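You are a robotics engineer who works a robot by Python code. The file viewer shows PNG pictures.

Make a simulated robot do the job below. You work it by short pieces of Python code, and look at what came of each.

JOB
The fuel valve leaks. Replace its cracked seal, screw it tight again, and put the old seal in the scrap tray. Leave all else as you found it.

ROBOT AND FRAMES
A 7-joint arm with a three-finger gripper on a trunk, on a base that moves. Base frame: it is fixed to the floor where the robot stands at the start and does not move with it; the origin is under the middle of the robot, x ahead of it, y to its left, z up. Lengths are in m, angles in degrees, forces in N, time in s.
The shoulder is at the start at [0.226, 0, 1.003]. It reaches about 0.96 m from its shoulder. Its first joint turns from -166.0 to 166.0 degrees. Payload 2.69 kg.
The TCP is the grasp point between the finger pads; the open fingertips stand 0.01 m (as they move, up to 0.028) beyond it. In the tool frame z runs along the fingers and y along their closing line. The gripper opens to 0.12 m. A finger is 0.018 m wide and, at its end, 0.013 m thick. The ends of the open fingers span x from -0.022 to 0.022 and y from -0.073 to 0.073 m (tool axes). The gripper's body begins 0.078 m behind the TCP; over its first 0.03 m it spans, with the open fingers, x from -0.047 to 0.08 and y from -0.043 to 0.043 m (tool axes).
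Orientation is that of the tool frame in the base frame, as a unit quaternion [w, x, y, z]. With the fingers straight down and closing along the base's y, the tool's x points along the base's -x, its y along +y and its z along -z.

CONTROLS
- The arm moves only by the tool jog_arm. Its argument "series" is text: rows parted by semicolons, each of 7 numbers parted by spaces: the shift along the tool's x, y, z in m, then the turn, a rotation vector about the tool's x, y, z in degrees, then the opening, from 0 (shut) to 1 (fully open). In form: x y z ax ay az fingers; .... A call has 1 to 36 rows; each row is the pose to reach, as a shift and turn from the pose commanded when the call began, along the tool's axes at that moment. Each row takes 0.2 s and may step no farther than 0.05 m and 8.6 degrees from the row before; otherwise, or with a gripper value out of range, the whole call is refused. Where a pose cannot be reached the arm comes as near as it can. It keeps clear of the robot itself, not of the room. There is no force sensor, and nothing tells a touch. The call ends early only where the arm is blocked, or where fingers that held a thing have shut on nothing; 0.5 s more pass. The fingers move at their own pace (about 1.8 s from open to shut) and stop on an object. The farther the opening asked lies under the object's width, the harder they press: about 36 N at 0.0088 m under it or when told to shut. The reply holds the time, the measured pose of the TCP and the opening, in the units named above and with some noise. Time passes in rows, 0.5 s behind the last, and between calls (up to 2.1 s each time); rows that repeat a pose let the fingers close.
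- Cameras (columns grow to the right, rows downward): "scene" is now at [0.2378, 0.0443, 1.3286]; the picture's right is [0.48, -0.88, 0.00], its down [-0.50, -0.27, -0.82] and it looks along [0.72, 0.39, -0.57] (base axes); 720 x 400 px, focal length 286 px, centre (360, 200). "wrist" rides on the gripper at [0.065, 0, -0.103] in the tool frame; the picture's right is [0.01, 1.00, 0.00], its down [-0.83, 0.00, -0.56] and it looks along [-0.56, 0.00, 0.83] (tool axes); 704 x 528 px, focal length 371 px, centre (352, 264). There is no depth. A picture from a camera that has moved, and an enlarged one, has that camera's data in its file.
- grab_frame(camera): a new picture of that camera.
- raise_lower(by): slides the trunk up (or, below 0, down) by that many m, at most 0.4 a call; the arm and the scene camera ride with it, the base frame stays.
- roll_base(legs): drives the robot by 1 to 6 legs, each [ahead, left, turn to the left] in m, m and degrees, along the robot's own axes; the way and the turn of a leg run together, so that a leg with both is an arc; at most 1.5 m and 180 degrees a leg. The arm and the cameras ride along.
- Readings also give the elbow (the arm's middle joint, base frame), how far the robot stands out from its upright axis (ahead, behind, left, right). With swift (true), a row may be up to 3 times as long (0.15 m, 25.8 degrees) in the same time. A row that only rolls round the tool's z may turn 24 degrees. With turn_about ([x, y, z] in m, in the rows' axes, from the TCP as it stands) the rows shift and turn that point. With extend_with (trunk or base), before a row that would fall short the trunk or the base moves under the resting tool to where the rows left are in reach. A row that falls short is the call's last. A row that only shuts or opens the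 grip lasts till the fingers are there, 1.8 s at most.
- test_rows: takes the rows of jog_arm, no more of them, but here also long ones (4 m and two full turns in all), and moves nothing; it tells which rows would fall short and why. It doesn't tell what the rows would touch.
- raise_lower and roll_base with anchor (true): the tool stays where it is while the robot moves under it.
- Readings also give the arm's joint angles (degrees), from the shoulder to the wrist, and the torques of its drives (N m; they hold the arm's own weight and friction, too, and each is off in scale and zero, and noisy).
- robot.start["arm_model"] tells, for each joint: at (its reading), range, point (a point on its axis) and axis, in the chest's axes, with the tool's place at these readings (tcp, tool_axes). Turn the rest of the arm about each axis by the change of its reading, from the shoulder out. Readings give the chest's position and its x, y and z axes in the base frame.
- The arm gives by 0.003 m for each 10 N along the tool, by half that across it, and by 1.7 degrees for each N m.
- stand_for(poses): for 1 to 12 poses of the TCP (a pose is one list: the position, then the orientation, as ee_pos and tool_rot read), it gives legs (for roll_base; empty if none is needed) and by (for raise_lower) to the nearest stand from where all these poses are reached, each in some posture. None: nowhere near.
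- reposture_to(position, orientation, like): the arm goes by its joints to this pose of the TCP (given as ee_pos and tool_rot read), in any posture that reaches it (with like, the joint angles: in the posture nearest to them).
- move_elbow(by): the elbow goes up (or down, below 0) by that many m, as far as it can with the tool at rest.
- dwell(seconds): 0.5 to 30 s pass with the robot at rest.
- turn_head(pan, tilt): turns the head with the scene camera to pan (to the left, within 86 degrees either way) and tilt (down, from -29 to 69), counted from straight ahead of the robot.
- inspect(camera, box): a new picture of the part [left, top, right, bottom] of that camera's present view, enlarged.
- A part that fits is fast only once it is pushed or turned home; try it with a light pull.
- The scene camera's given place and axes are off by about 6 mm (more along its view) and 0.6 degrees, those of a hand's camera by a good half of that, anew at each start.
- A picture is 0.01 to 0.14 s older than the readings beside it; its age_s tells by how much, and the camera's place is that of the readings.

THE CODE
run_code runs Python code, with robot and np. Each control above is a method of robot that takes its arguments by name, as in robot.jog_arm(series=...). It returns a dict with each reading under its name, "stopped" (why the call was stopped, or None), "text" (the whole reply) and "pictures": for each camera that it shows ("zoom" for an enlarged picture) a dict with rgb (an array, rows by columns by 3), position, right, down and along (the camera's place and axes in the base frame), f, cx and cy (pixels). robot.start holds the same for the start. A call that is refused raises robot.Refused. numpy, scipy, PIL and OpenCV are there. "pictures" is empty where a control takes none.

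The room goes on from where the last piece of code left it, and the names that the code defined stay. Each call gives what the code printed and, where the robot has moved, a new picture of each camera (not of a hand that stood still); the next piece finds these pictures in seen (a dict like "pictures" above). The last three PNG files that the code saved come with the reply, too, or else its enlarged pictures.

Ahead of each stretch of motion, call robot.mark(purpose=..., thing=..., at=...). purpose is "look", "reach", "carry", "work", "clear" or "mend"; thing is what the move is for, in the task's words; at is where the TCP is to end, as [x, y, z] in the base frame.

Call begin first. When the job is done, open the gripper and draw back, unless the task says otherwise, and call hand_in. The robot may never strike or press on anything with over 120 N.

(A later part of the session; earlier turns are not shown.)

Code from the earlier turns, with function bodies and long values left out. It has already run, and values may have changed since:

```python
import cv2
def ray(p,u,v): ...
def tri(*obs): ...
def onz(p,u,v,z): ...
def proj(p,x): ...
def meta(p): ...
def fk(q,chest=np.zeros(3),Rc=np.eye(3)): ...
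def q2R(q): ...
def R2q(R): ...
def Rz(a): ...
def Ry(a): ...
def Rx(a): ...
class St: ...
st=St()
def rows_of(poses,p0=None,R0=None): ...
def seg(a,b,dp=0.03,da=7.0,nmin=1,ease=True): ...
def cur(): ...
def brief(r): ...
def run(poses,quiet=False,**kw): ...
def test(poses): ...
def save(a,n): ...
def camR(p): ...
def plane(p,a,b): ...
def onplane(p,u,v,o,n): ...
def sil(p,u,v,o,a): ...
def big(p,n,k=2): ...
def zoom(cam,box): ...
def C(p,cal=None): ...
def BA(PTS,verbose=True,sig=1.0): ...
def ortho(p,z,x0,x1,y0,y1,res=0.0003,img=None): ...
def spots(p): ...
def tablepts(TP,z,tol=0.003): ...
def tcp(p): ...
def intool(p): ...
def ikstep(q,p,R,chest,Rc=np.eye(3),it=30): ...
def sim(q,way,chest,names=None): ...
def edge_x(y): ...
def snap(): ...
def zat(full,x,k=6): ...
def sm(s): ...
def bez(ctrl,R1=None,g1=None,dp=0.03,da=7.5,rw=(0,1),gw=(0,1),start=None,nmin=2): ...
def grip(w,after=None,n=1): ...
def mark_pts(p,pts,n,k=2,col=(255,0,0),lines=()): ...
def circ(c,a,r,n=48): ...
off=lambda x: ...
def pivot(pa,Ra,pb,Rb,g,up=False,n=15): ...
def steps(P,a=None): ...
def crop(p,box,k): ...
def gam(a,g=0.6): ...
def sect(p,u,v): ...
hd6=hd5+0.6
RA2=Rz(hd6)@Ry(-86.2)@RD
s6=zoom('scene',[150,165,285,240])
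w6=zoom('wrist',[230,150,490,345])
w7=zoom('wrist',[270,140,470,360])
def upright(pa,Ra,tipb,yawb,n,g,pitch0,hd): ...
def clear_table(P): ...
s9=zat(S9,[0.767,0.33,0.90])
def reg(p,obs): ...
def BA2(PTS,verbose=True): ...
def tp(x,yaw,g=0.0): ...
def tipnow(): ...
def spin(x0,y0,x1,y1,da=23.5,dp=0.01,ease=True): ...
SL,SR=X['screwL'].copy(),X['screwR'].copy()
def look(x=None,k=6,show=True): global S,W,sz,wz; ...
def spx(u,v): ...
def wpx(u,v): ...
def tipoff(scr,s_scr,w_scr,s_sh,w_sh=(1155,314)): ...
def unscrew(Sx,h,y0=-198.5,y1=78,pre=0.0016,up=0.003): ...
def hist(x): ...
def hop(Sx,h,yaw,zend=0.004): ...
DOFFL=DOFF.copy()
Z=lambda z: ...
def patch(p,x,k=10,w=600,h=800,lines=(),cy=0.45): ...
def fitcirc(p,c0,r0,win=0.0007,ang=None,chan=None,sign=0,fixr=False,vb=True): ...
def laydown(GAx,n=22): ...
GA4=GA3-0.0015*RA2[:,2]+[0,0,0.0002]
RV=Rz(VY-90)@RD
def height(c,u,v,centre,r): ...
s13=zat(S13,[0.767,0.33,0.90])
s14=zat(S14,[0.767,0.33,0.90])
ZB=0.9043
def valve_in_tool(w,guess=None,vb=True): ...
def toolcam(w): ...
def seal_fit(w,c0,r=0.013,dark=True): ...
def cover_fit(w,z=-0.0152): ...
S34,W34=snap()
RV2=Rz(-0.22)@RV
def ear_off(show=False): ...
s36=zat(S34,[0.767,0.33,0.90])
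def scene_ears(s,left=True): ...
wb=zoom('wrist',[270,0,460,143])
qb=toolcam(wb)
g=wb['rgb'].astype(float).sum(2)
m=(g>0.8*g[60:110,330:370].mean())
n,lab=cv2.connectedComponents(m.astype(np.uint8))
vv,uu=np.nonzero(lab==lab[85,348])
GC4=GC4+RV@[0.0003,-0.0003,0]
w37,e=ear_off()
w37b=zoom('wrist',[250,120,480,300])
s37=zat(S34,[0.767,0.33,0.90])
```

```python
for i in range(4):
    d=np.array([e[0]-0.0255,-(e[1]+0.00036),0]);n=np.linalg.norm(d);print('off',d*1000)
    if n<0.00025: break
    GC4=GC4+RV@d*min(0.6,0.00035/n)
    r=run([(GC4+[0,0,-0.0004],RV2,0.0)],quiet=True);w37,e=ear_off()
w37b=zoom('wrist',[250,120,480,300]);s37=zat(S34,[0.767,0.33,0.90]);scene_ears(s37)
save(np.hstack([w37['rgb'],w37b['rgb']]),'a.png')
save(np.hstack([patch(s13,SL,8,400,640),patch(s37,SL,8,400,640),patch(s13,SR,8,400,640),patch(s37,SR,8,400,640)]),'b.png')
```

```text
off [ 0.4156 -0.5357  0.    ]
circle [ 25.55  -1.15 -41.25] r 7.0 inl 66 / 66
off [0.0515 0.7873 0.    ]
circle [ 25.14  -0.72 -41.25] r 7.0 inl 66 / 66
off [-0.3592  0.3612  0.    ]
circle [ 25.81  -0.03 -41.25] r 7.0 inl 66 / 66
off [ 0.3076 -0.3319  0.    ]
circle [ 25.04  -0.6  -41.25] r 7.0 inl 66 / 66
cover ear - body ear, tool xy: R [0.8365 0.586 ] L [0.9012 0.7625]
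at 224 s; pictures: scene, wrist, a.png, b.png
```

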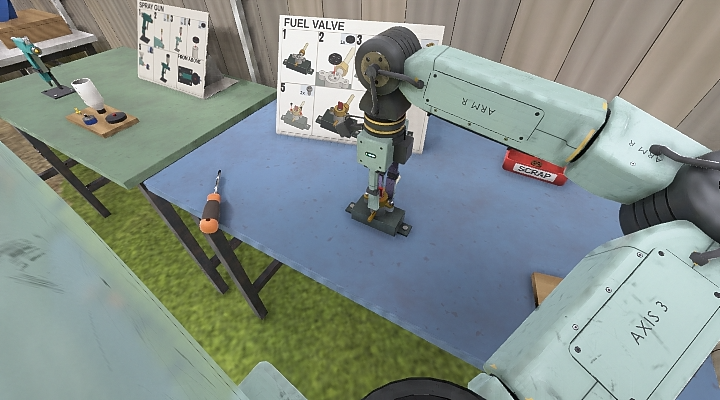

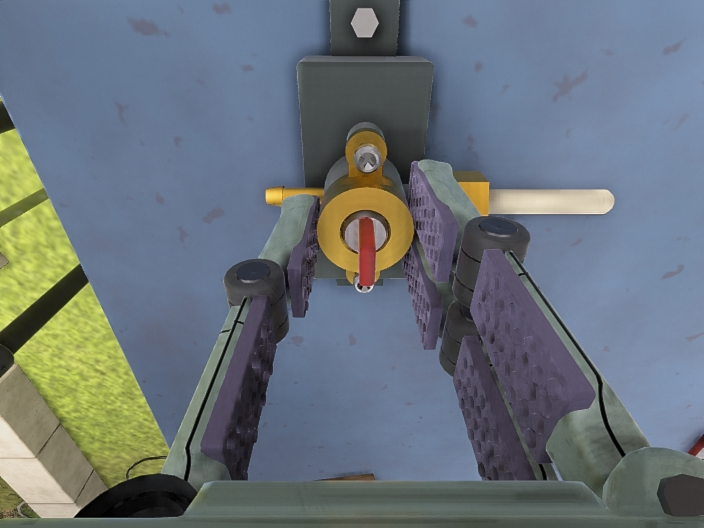

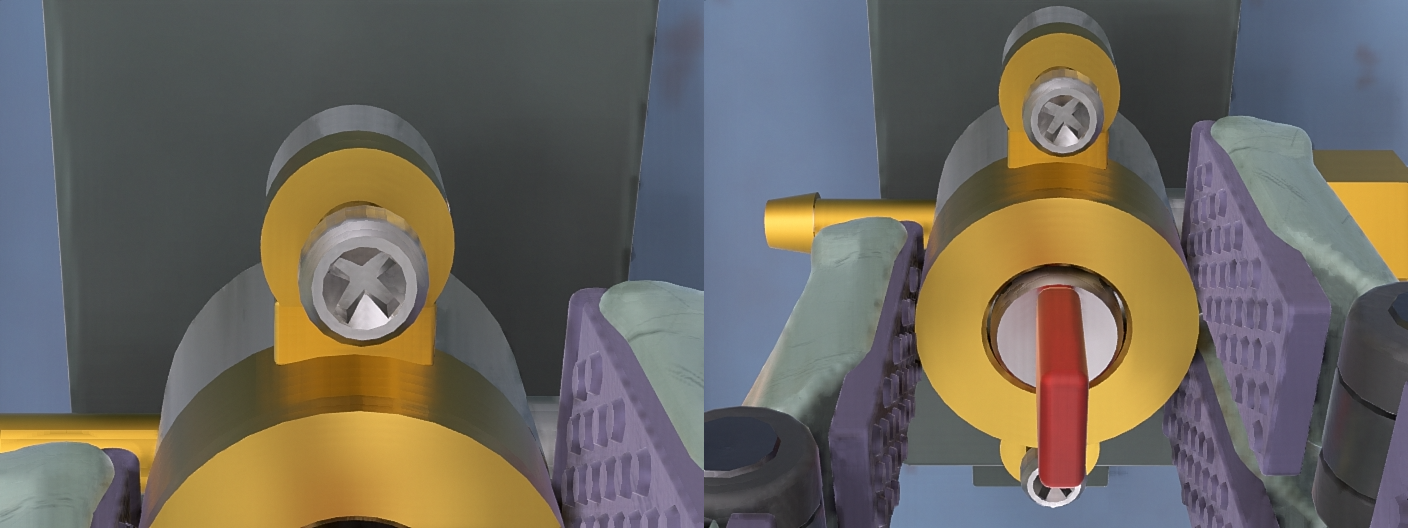

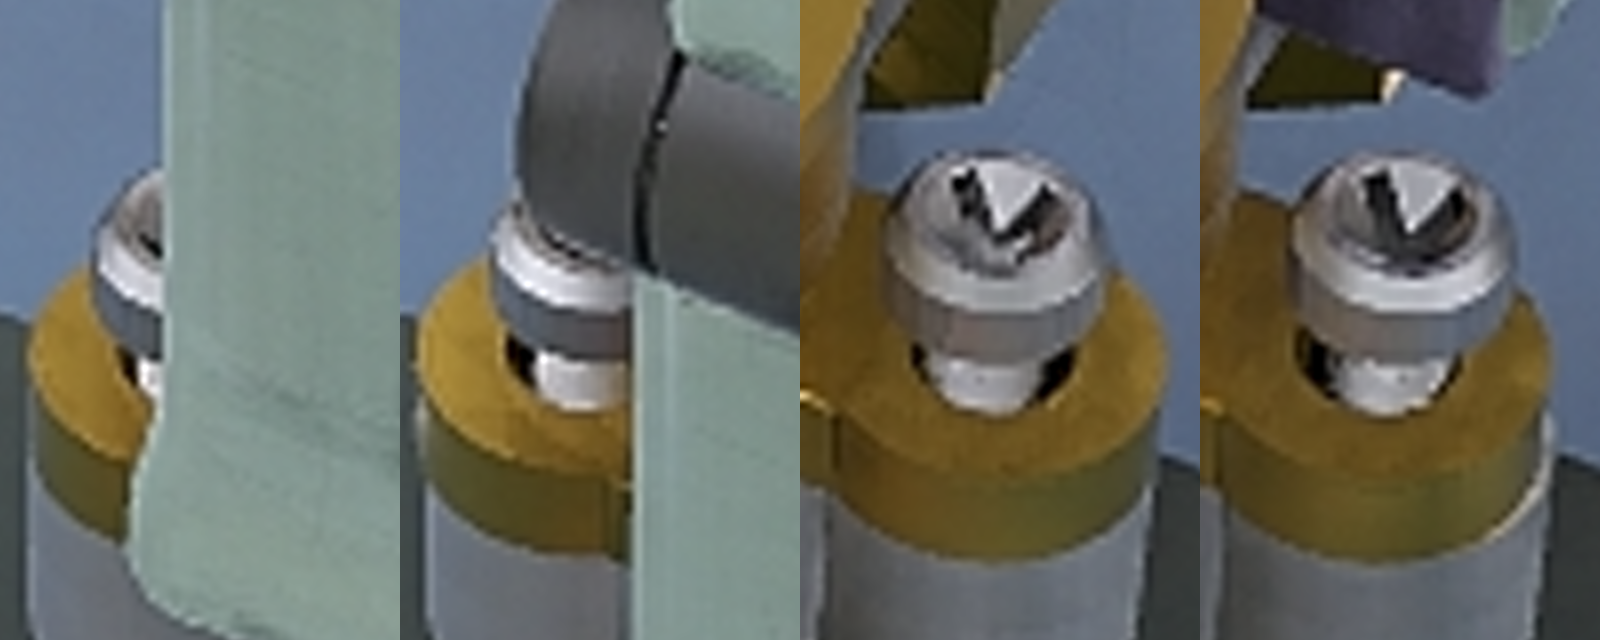

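```python
robot.mark(purpose='clear',thing='valve cover',at=(st.p+[0,0,0.04]).tolist())
r=run(grip(0.048)+[(st.p+[0,0,z],RV2,0.05/0.12) for z in(0.005,0.015,0.028)],quiet=True)
S38,W38=snap();w38=zoom('wrist',[250,95,476,265])
GA5=GA4+0.0008*(-RA2[:,1])+[0,0,-0.0008]+0.001*RA2[:,2]
robot.mark(purpose='reach',thing='screwdriver',at=GA5.tolist())
P=bez([st.p+[0,0,0.07],[0.70,0.45,1.03],GA5+[0,0,0.12],GA5],RA2,0.052/0.12,dp=0.035,da=8.3,rw=(0.1,0.94));print(len(P),clear_table(P))
r=robot.test_rows(series=rows_of(P));print(r['text'])
if 'every row' in r['text'] and clear_table(P)>0.025:
    r=run(P)
    w39=zoom('wrist',[230,150,490,345]);s39=zoom('scene',[150,165,285,240])
    save(np.hstack([w6['rgb'],gam(w39['rgb'])]),'a.png')
    save(np.hstack([crop(s6,(150,0,480,400),2),crop(s39,(150,0,480,400),2)]),'b.png')
big(w38,'c.png')
```

```text
28 0.041844619605502696
every row is in reach
t 231.2 stopped None ee [0.5476, 0.589, 0.8656] rot [0.616, -0.311, 0.661, 0.293] grip 0.0515
 q [-45.9, 114.9, -128.0, 133.2, -159.7, 109.5, -40.0] tau [-2.02, 12.25, 4.68, -2.81, -1.12, 1.33, 0.08] elbow [0.6497, 0.3421, 1.1357] chest [0.3342, 0.0804, 1.0026] base [0.2062, 0.08, 0.1]
 err mm [0.3218 0.1322 0.8325] deg [ 0.0573  0.2639 -0.2461]
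at 231 s; pictures: scene, wrist, a.png, b.png, c.png
```

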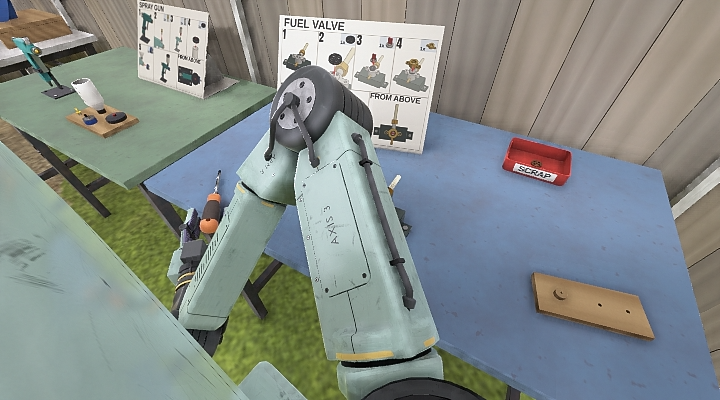

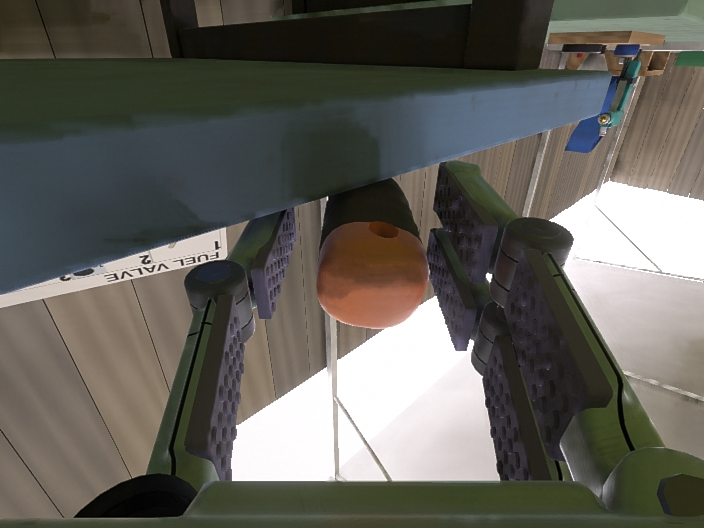

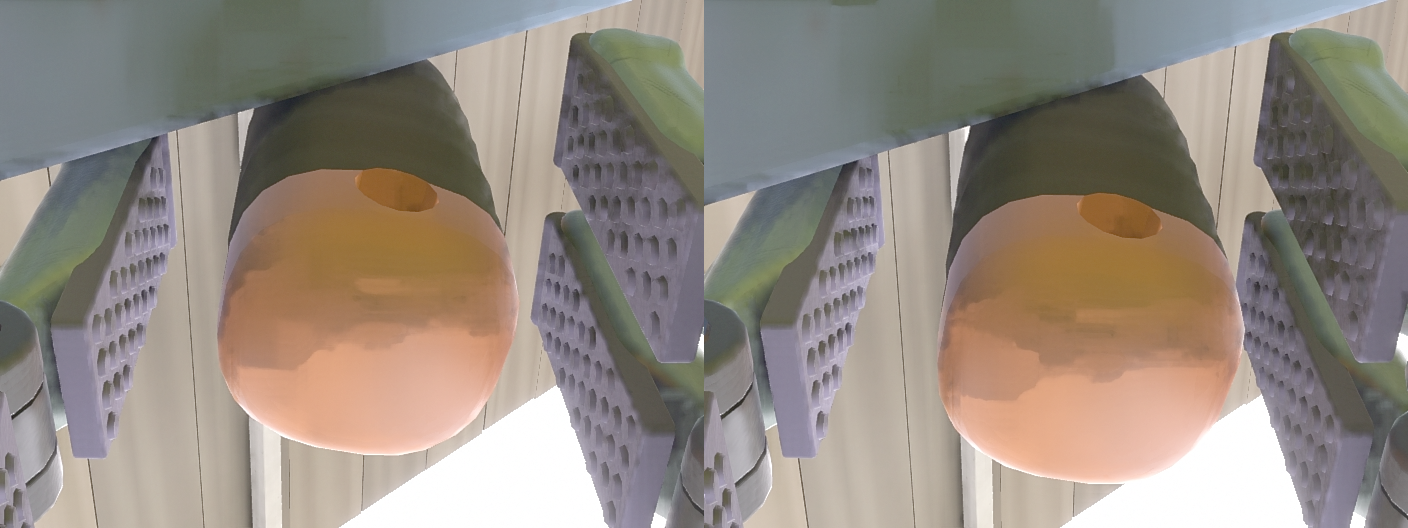

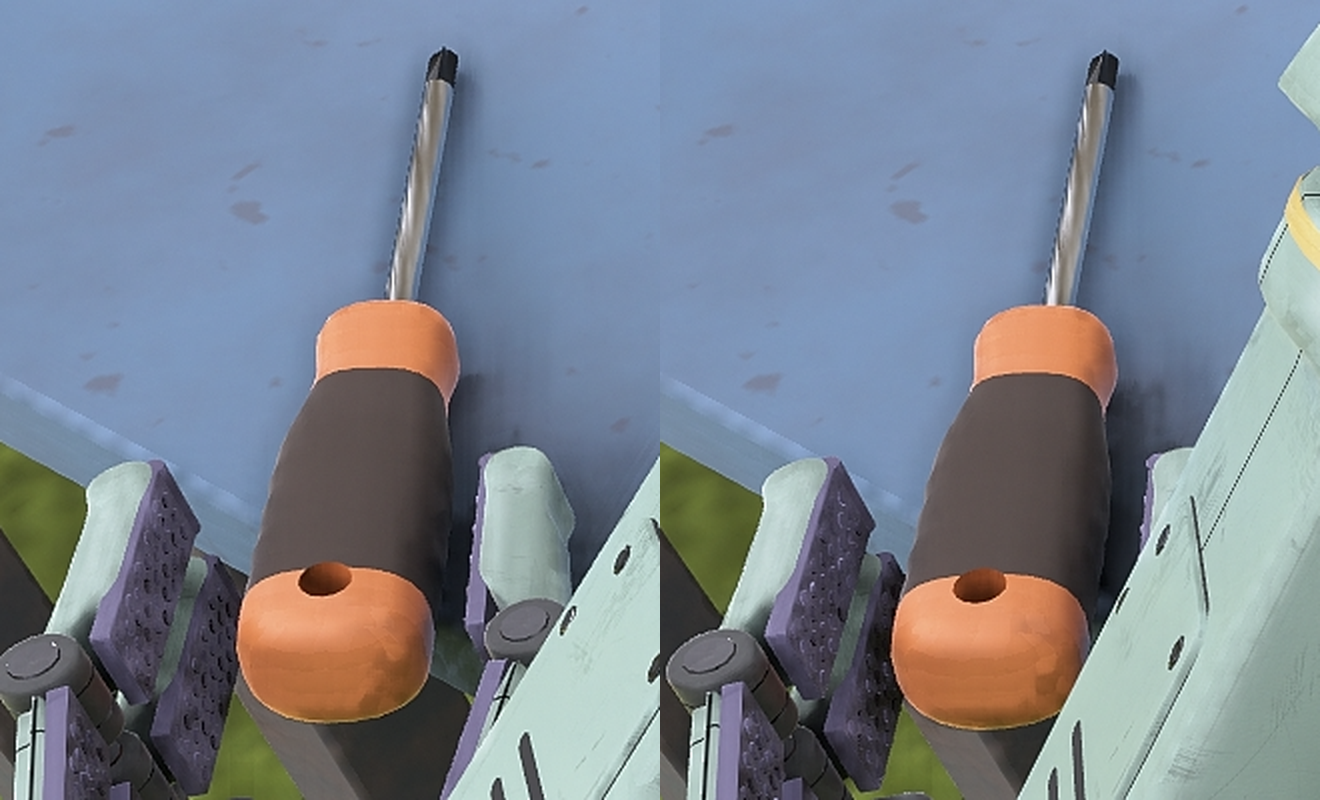

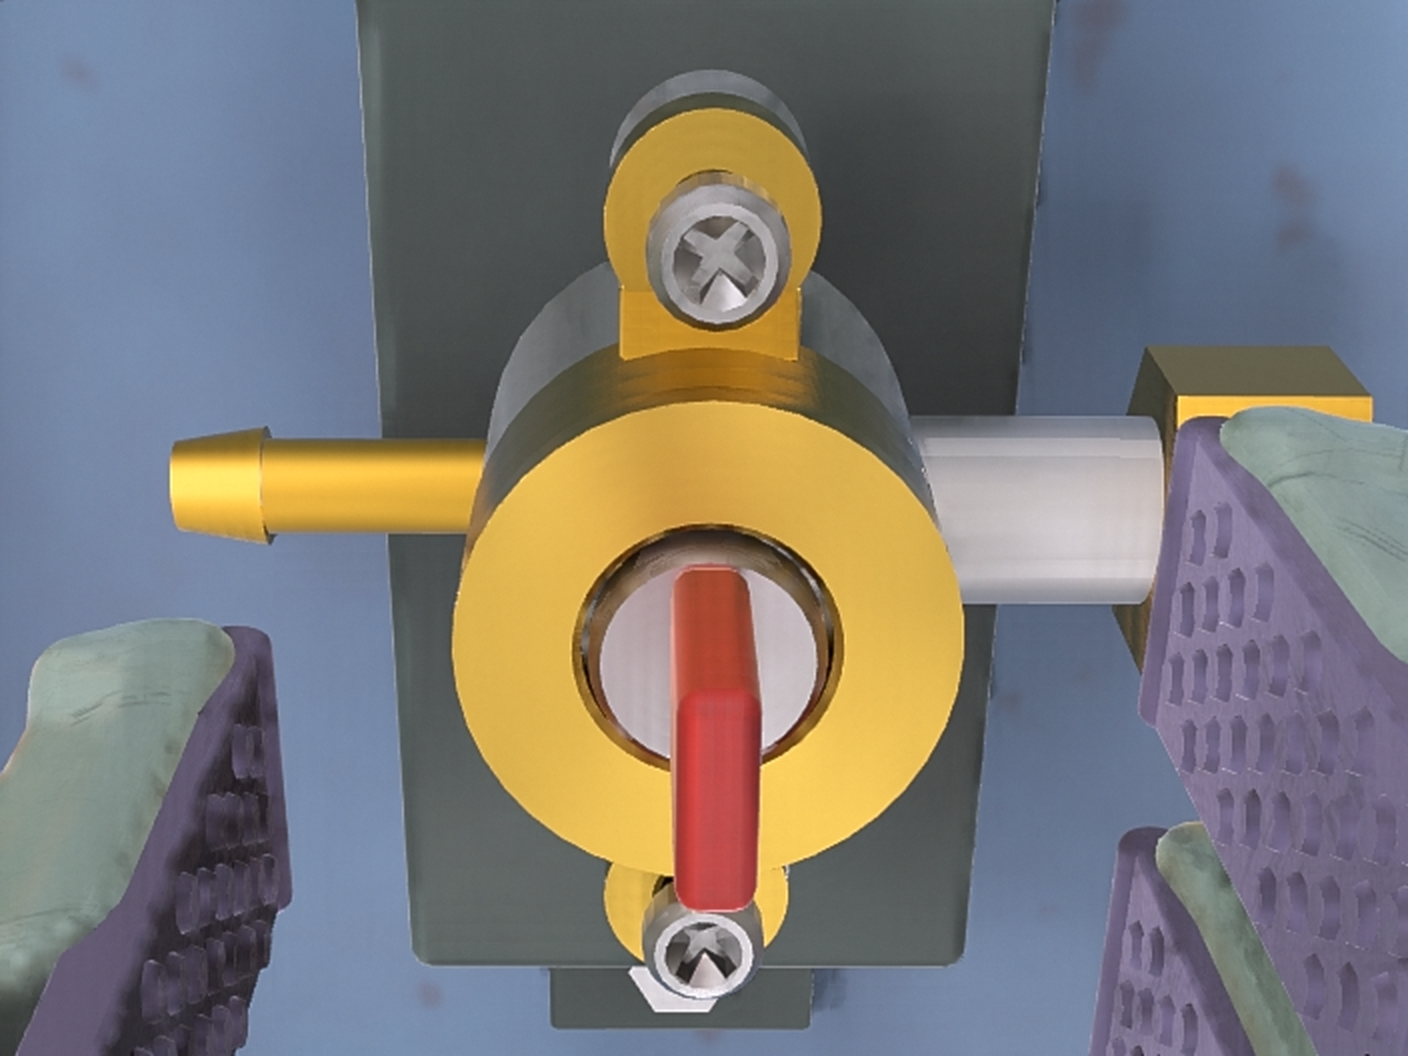

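```python
GA6=GA5+0.001*RA2[:,1]+[0,0,0.0003]
r=run([(GA6,RA2,0.04/0.12)]+[(GA6,RA2,0.0)]*3,quiet=True);print(r['grip_width'])
wa=zoom('wrist',[270,140,470,360])
robot.mark(purpose='carry',thing='screwdriver to the left screw',at=(SL+[0,0,0.195]).tolist())
r=run(seg(cur(),(GA6+[0,0,0.006],RA2,0.0),dp=0.002),quiet=True);print(r['grip_width'])
wb=zoom('wrist',[270,140,470,360])
def butt(w):
    a=w['rgb'].astype(float)+1;m=(a[...,0]/a[...,2]>2.0)&(a[...,0]/a[...,1]>1.35);m[:150]=0;vv,uu=np.nonzero(m);return np.array([uu.mean(),np.percentile(vv,99.5)])
print(butt(w7),butt(wa),butt(wb));save(gam(np.hstack([wa['rgb'],wb['rgb']])),'b.png')
if np.linalg.norm(butt(wa)-butt(wb))<6 and 0.03<r['grip_width']<0.035:
    P=upright(st.p,st.R,SL+[0,0.001,0.02],73.5,22,0.0,-86.2,hd6)[1:];print(steps(P),clear_table(P))
    r=run(P);st.yaw=73.5;look(SL+[0,0,0.008])
```

```text
0.0328
0.0328
[346.4274 423.    ] [346.8908 431.    ] [347.1365 431.    ]
(np.float64(0.02787850043108739), np.float64(5.436858928998028)) 0.03542030892173879
t 238.9 stopped None ee [0.7638, 0.3528, 1.1193] rot [0.001, -0.597, 0.803, -0.001] grip 0.0328
 q [14.3, 117.2, -60.0, 91.9, -58.8, 115.4, -161.0] tau [-1.2, 10.79, 6.06, -5.33, -0.03, -0.01, 0.02] elbow [0.7422, 0.0332, 1.183] chest [0.3342, 0.0804, 1.0027] base [0.2062, 0.08, 0.1]
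 err mm [0.3403 0.9732 1.9745] deg [-0.0232 -0.1603 -0.2412]
at 239 s; pictures: scene, wrist, b.png, a.png
```

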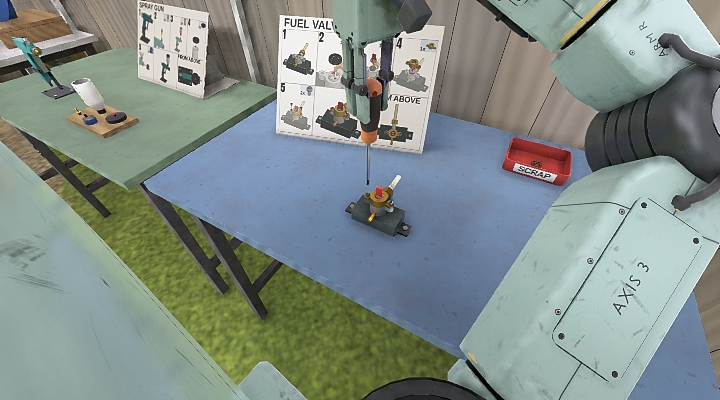

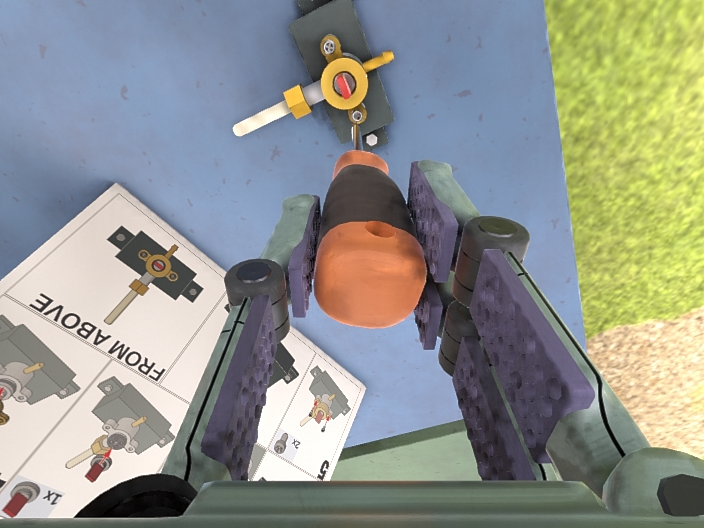

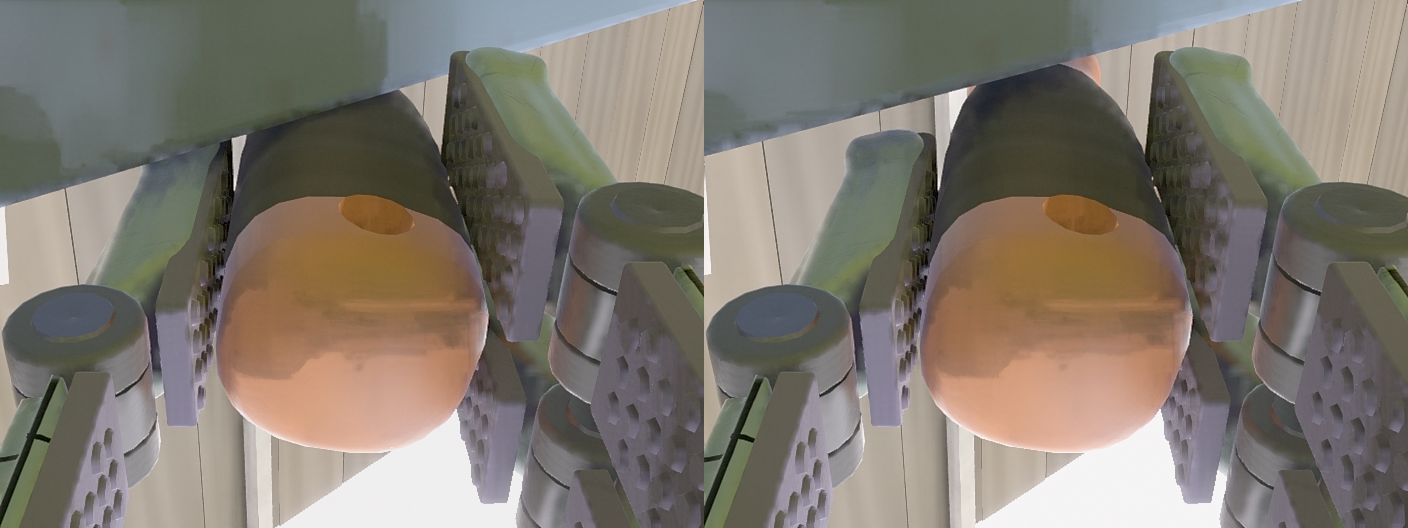

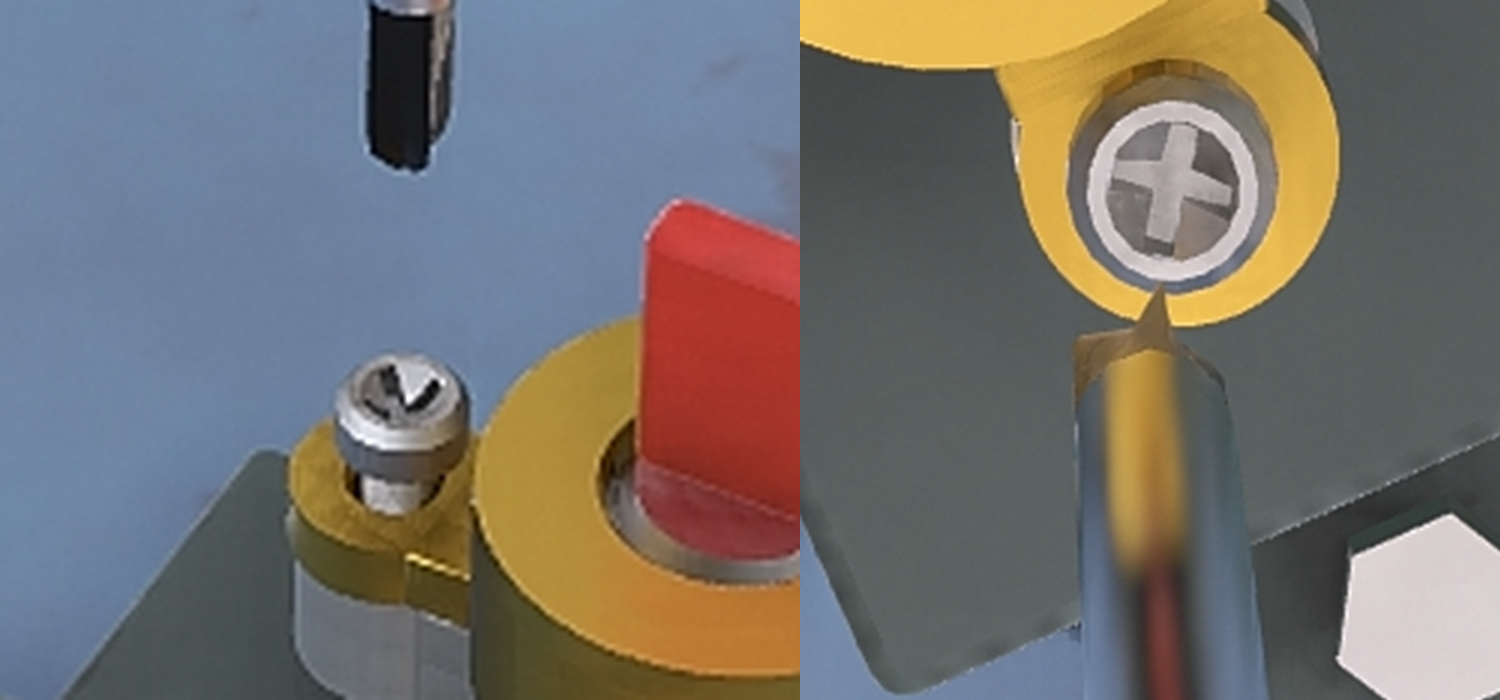

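```python
hL=0.0038;scr=SL+[0,0,hL]
a=reg(sz,[(scr,*spx(403,388))]);b=reg(wz,[(scr,*wpx(1173,190))])
sh,e=tri((a,*spx(408,125)),(b,*wpx(1150,353)));print(1000*(sh-scr),e)
Tt=tcp(wz);tin=Tt[1].T@(sh-(Tt[0]+b['position']-C(wz)['position']));print('in tool',1000*tin,'cmd',1000*st.R.T@(sh-st.p))
TIP=np.array([tin[0],tin[1],0.185]);DOFF=(sh+[0,0,-0.0041])-(st.p+st.R@TIP);print(DOFF,DOFFL)
robot.mark(purpose='reach',thing='left screw',at=tp(scr,st.yaw)[0].tolist())
r=run([tp(scr+[0,0,z],st.yaw) for z in(0.012,0.007,0.004,0.0025)])
look(SL)
```

```text
[ 1.5946  1.2095 21.7966] [0.0, 0.0]
in tool [ -1.731   -0.6566 180.801 ] cmd [ -0.6537  -1.4695 179.4034]
[ 0.0005 -0.0013  0.0015] [ 0.0008 -0.0008  0.0005]
t 239.9 stopped None ee [0.7621, 0.3498, 1.1031] rot [0.002, -0.597, 0.803, -0.002] grip 0.0328
 q [15.1, 115.7, -60.4, 94.7, -59.4, 114.1, -160.1] tau [-1.8, 10.85, 6.42, -5.72, 0.11, 0.01, 0.01] elbow [0.7499, 0.0297, 1.1751] chest [0.3343, 0.0804, 1.0027] base [0.2062, 0.08, 0.1]
 err mm [ 0.2349 -0.8173  0.9712] deg [-0.0465 -0.3206 -0.2412]
at 240 s; pictures: scene, wrist, a.png
```

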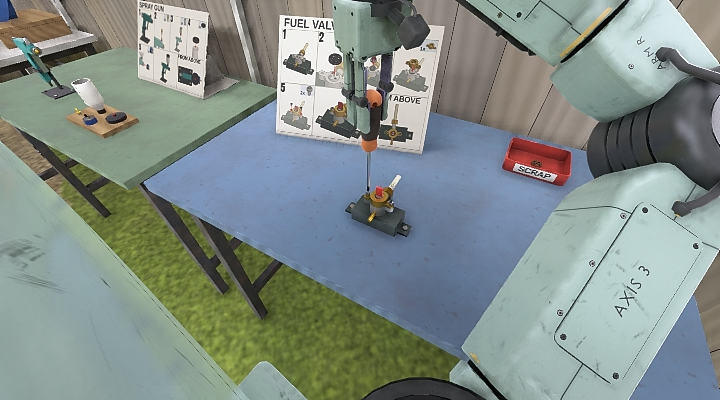

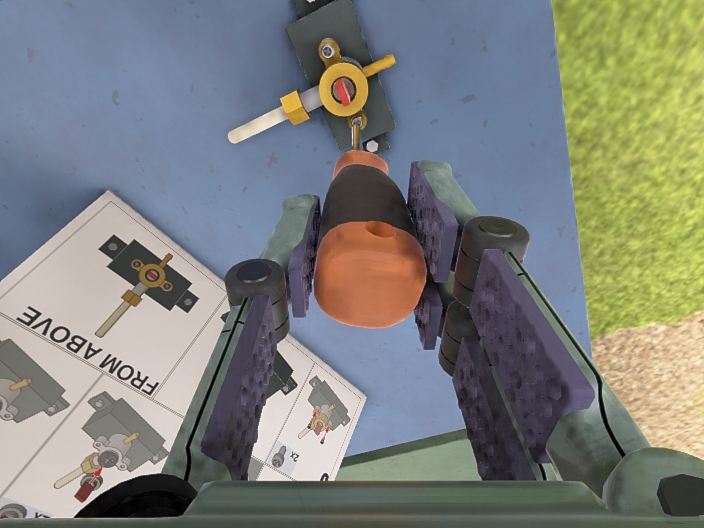

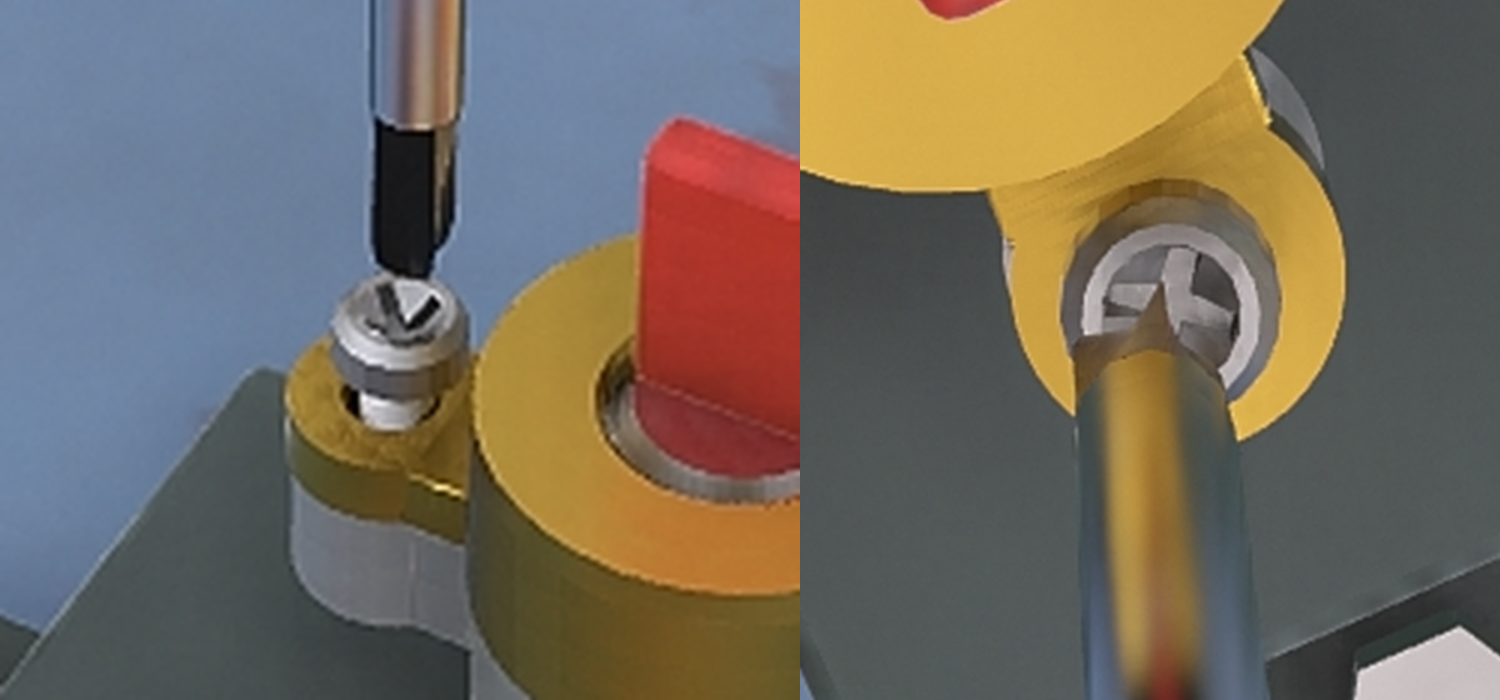

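```python
d=tipoff(scr,(401,309),(1170,313),(413,236),(1150,353));print(d,DOFF)
assert np.linalg.norm(d-DOFF)<0.0018
DOFF=0.75*d+0.25*DOFF;DOFF[2]=d[2]
HIST=[];hist(SL)
def screw_in(Sx,h,y0,y1=-250,pre=0.0015,up=0.003,lift=True,slow=0):
    top=Sx+[0,0,h];fall=0.0008*(y0-y1-6.5)/360;Z=lambda z:top+[0,0,z]
    P=spin(tipnow(),st.yaw,Z(0.002),y0-5,da=23,ease=False) if abs(st.yaw-y0)>8 else []
    P+=[tp(Z(0.0005),y0),tp(Z(-0.002),y0),tp(Z(-0.0042),y0),tp(Z(-0.0042-pre),y0-6)]
    if slow: P+=spin(Z(-0.0042-pre),y0-6,Z(-0.0042-pre),y0-6-slow,da=12,ease=False)
    P+=spin(Z(-0.0042-pre),y0-6-slow,Z(-0.0042-pre-fall),y1+8,ease=False)
    P+=[tp(Z(-0.0048-fall),y1)]
    if lift: P+=[tp(Z(-0.003-fall),y1+3),tp(Z(-fall),y1+4),tp(Z(up-fall),y1+4)]
    r=run(P,quiet=True);st.yaw=y1+4 if lift else y1;print('t',r['t'],r['joint angles'],r['joint torques'],r['grip_width'],'h',h-fall);return h-fall
robot.mark(purpose='work',thing='left screw',at=tp(SL+[0,0,-0.005],st.yaw)[0].tolist())
hL=screw_in(SL,hL,73.5,slow=48,up=0.0035);look(SL);hist(SL)
```

```text
shoulder-screw mm [ 0.8919 -0.1508  6.1192] [0.0, 0.0]
[ 0.0014 -0.0014  0.001 ] [ 0.0005 -0.0013  0.0015]
t 245.0 [19.7, 124.0, -66.7, 94.2, -52.6, 106.5, 153.5] [-1.97, 10.67, 6.34, -6.71, 0.12, 0.08, 0.03] 0.0328 h 0.0030955555555555554
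at 245 s; pictures: scene, wrist, a.png, h.png
```

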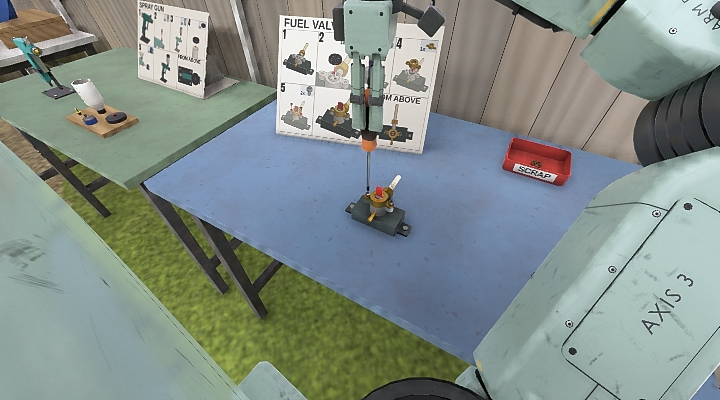

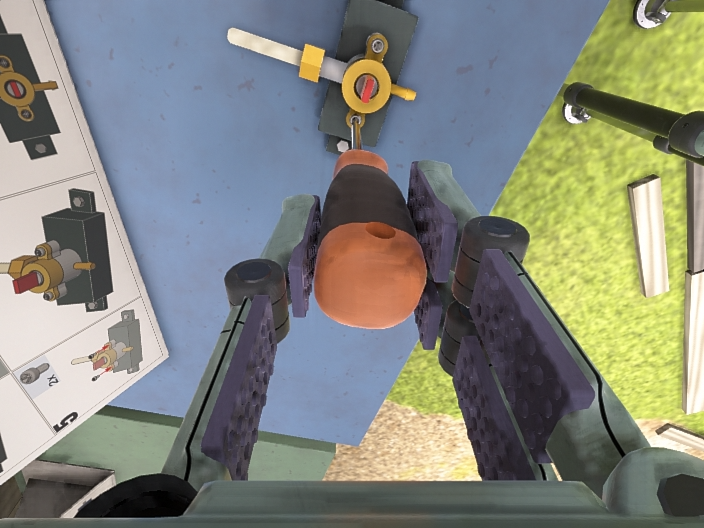

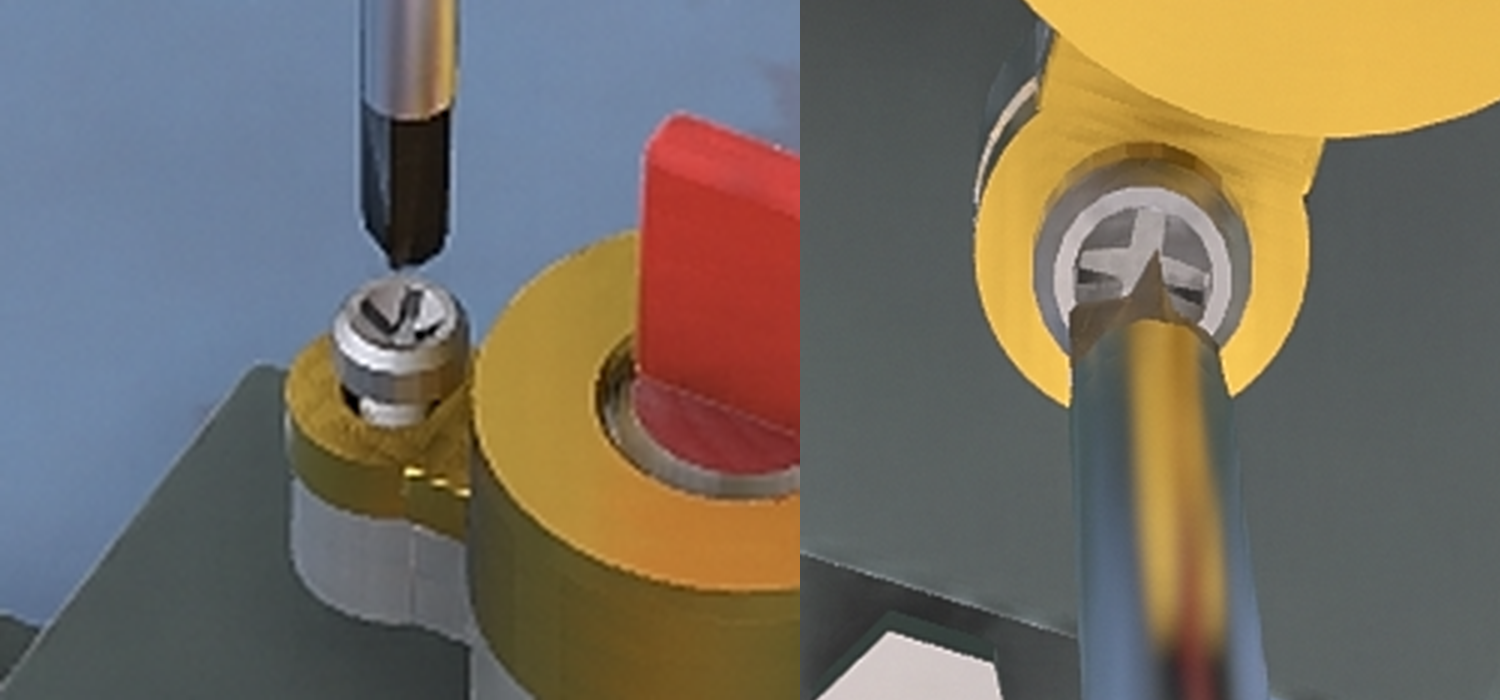

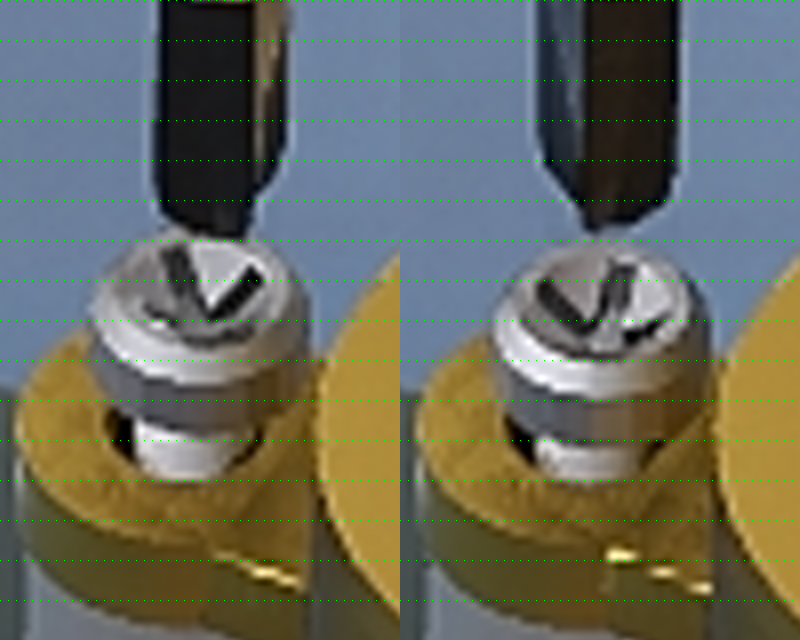

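```python
TIP=np.array([-0.0006,-0.00085,0.185]);hL=0.00327
d=tipoff(SL+[0,0,hL],(402,312),(1143,274),(405,226),(1146,322));print(d,DOFF)
DOFF=0.6*d+0.4*DOFF
for i in range(2):
    hL=screw_in(SL,hL,26.3,pre=0.0012);look(SL);hist(SL)
```

```text
shoulder-screw mm [-0.0279 -0.0167  7.9656] [0.0001, 0.0001]
[ 0.0005 -0.0004  0.0016] [ 0.0011 -0.0014  0.001 ]
t 251.7 [19.5, 123.1, -66.1, 94.7, -53.3, 106.9, 154.2] [-2.08, 10.66, 6.36, -7.27, 0.14, 0.16, -0.02] 0.0328 h 0.002670444444444444
t 258.4 [19.4, 123.3, -66.2, 94.7, -53.2, 106.8, 154.5] [-1.88, 10.63, 5.98, -7.01, 0.07, 0.09, 0.05] 0.0328 h 0.0020708888888888886
at 258 s; pictures: scene, wrist, a.png, h.png
```

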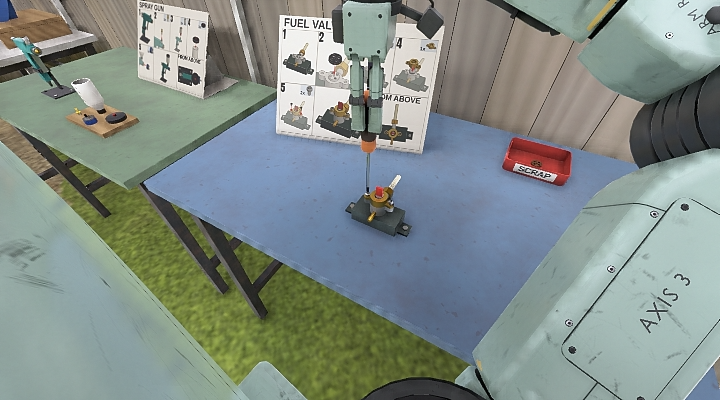

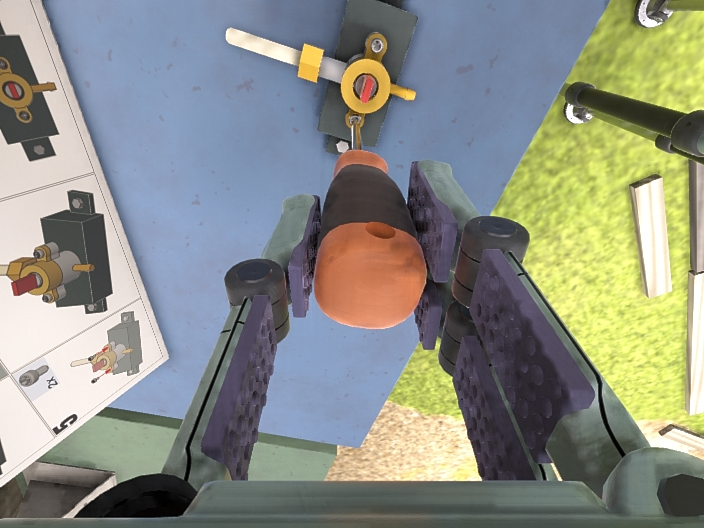

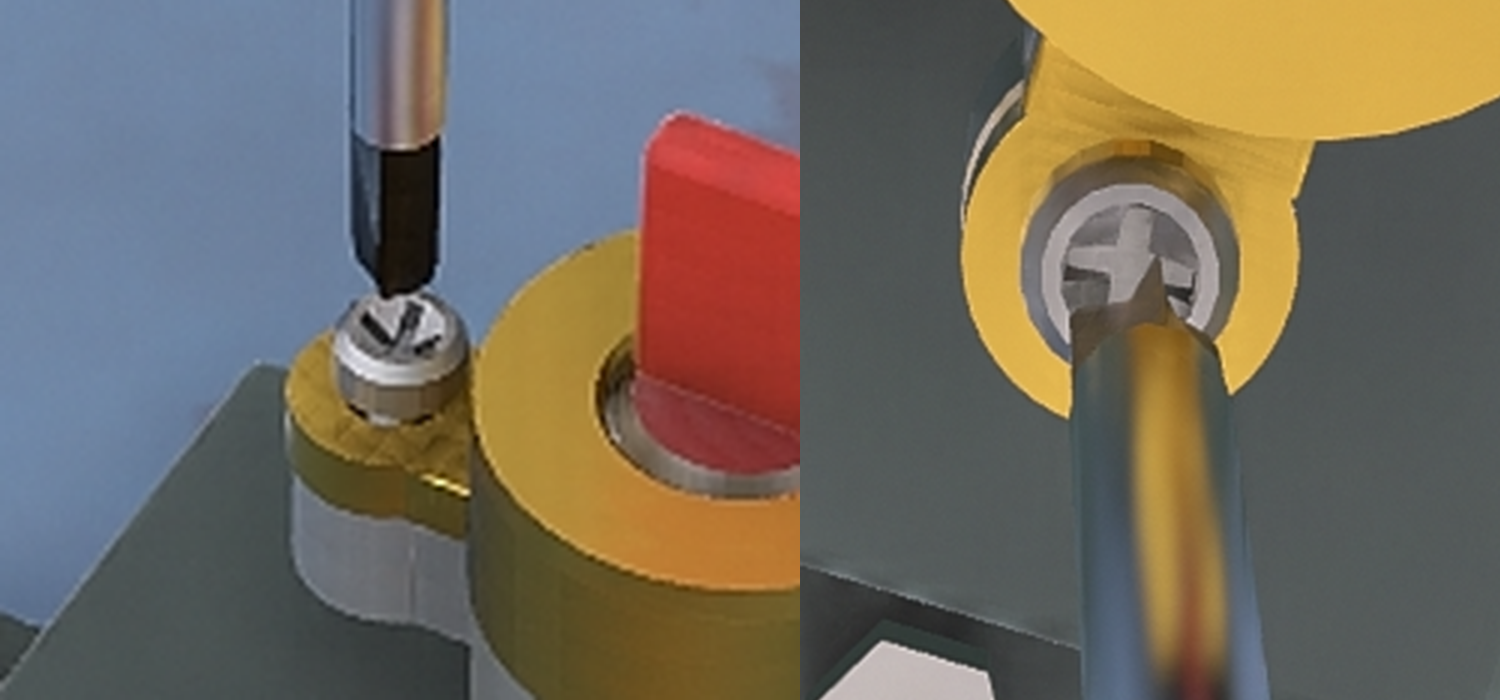

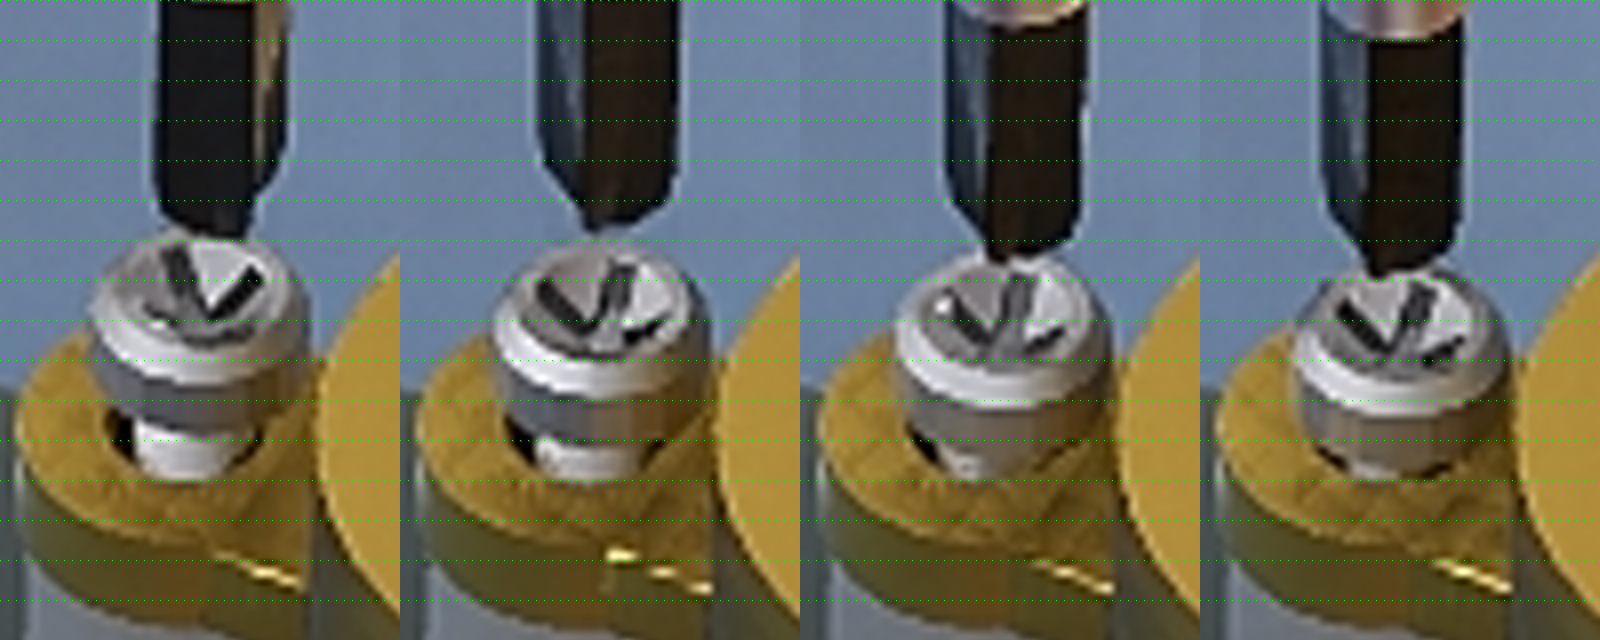

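```python
DOFF=DOFF+[-0.0002,0.0001,0];hL=0.00204
for i in range(3):
    hL=screw_in(SL,hL,26.8,pre=0.0012);look(SL);hist(SL)
```

```text
t 265.1 [19.6, 123.2, -66.3, 94.6, -53.1, 106.7, 154.2] [-1.93, 10.45, 6.51, -6.97, 0.09, 0.15, -0.02] 0.0328 h 0.0014393333333333335
t 272.0 [19.4, 123.3, -66.4, 94.5, -53.2, 106.9, 154.2] [-1.8, 10.43, 6.31, -6.56, 0.14, 0.04, 0.03] 0.0328 h 0.0008386666666666668
t 278.8 [19.3, 123.0, -66.3, 94.8, -53.3, 106.8, 154.2] [-1.33, 10.39, 6.25, -7.13, 0.01, 0.13, -0.02] 0.0328 h 0.00023800000000000015
at 279 s; pictures: scene, wrist, a.png, h.png
```

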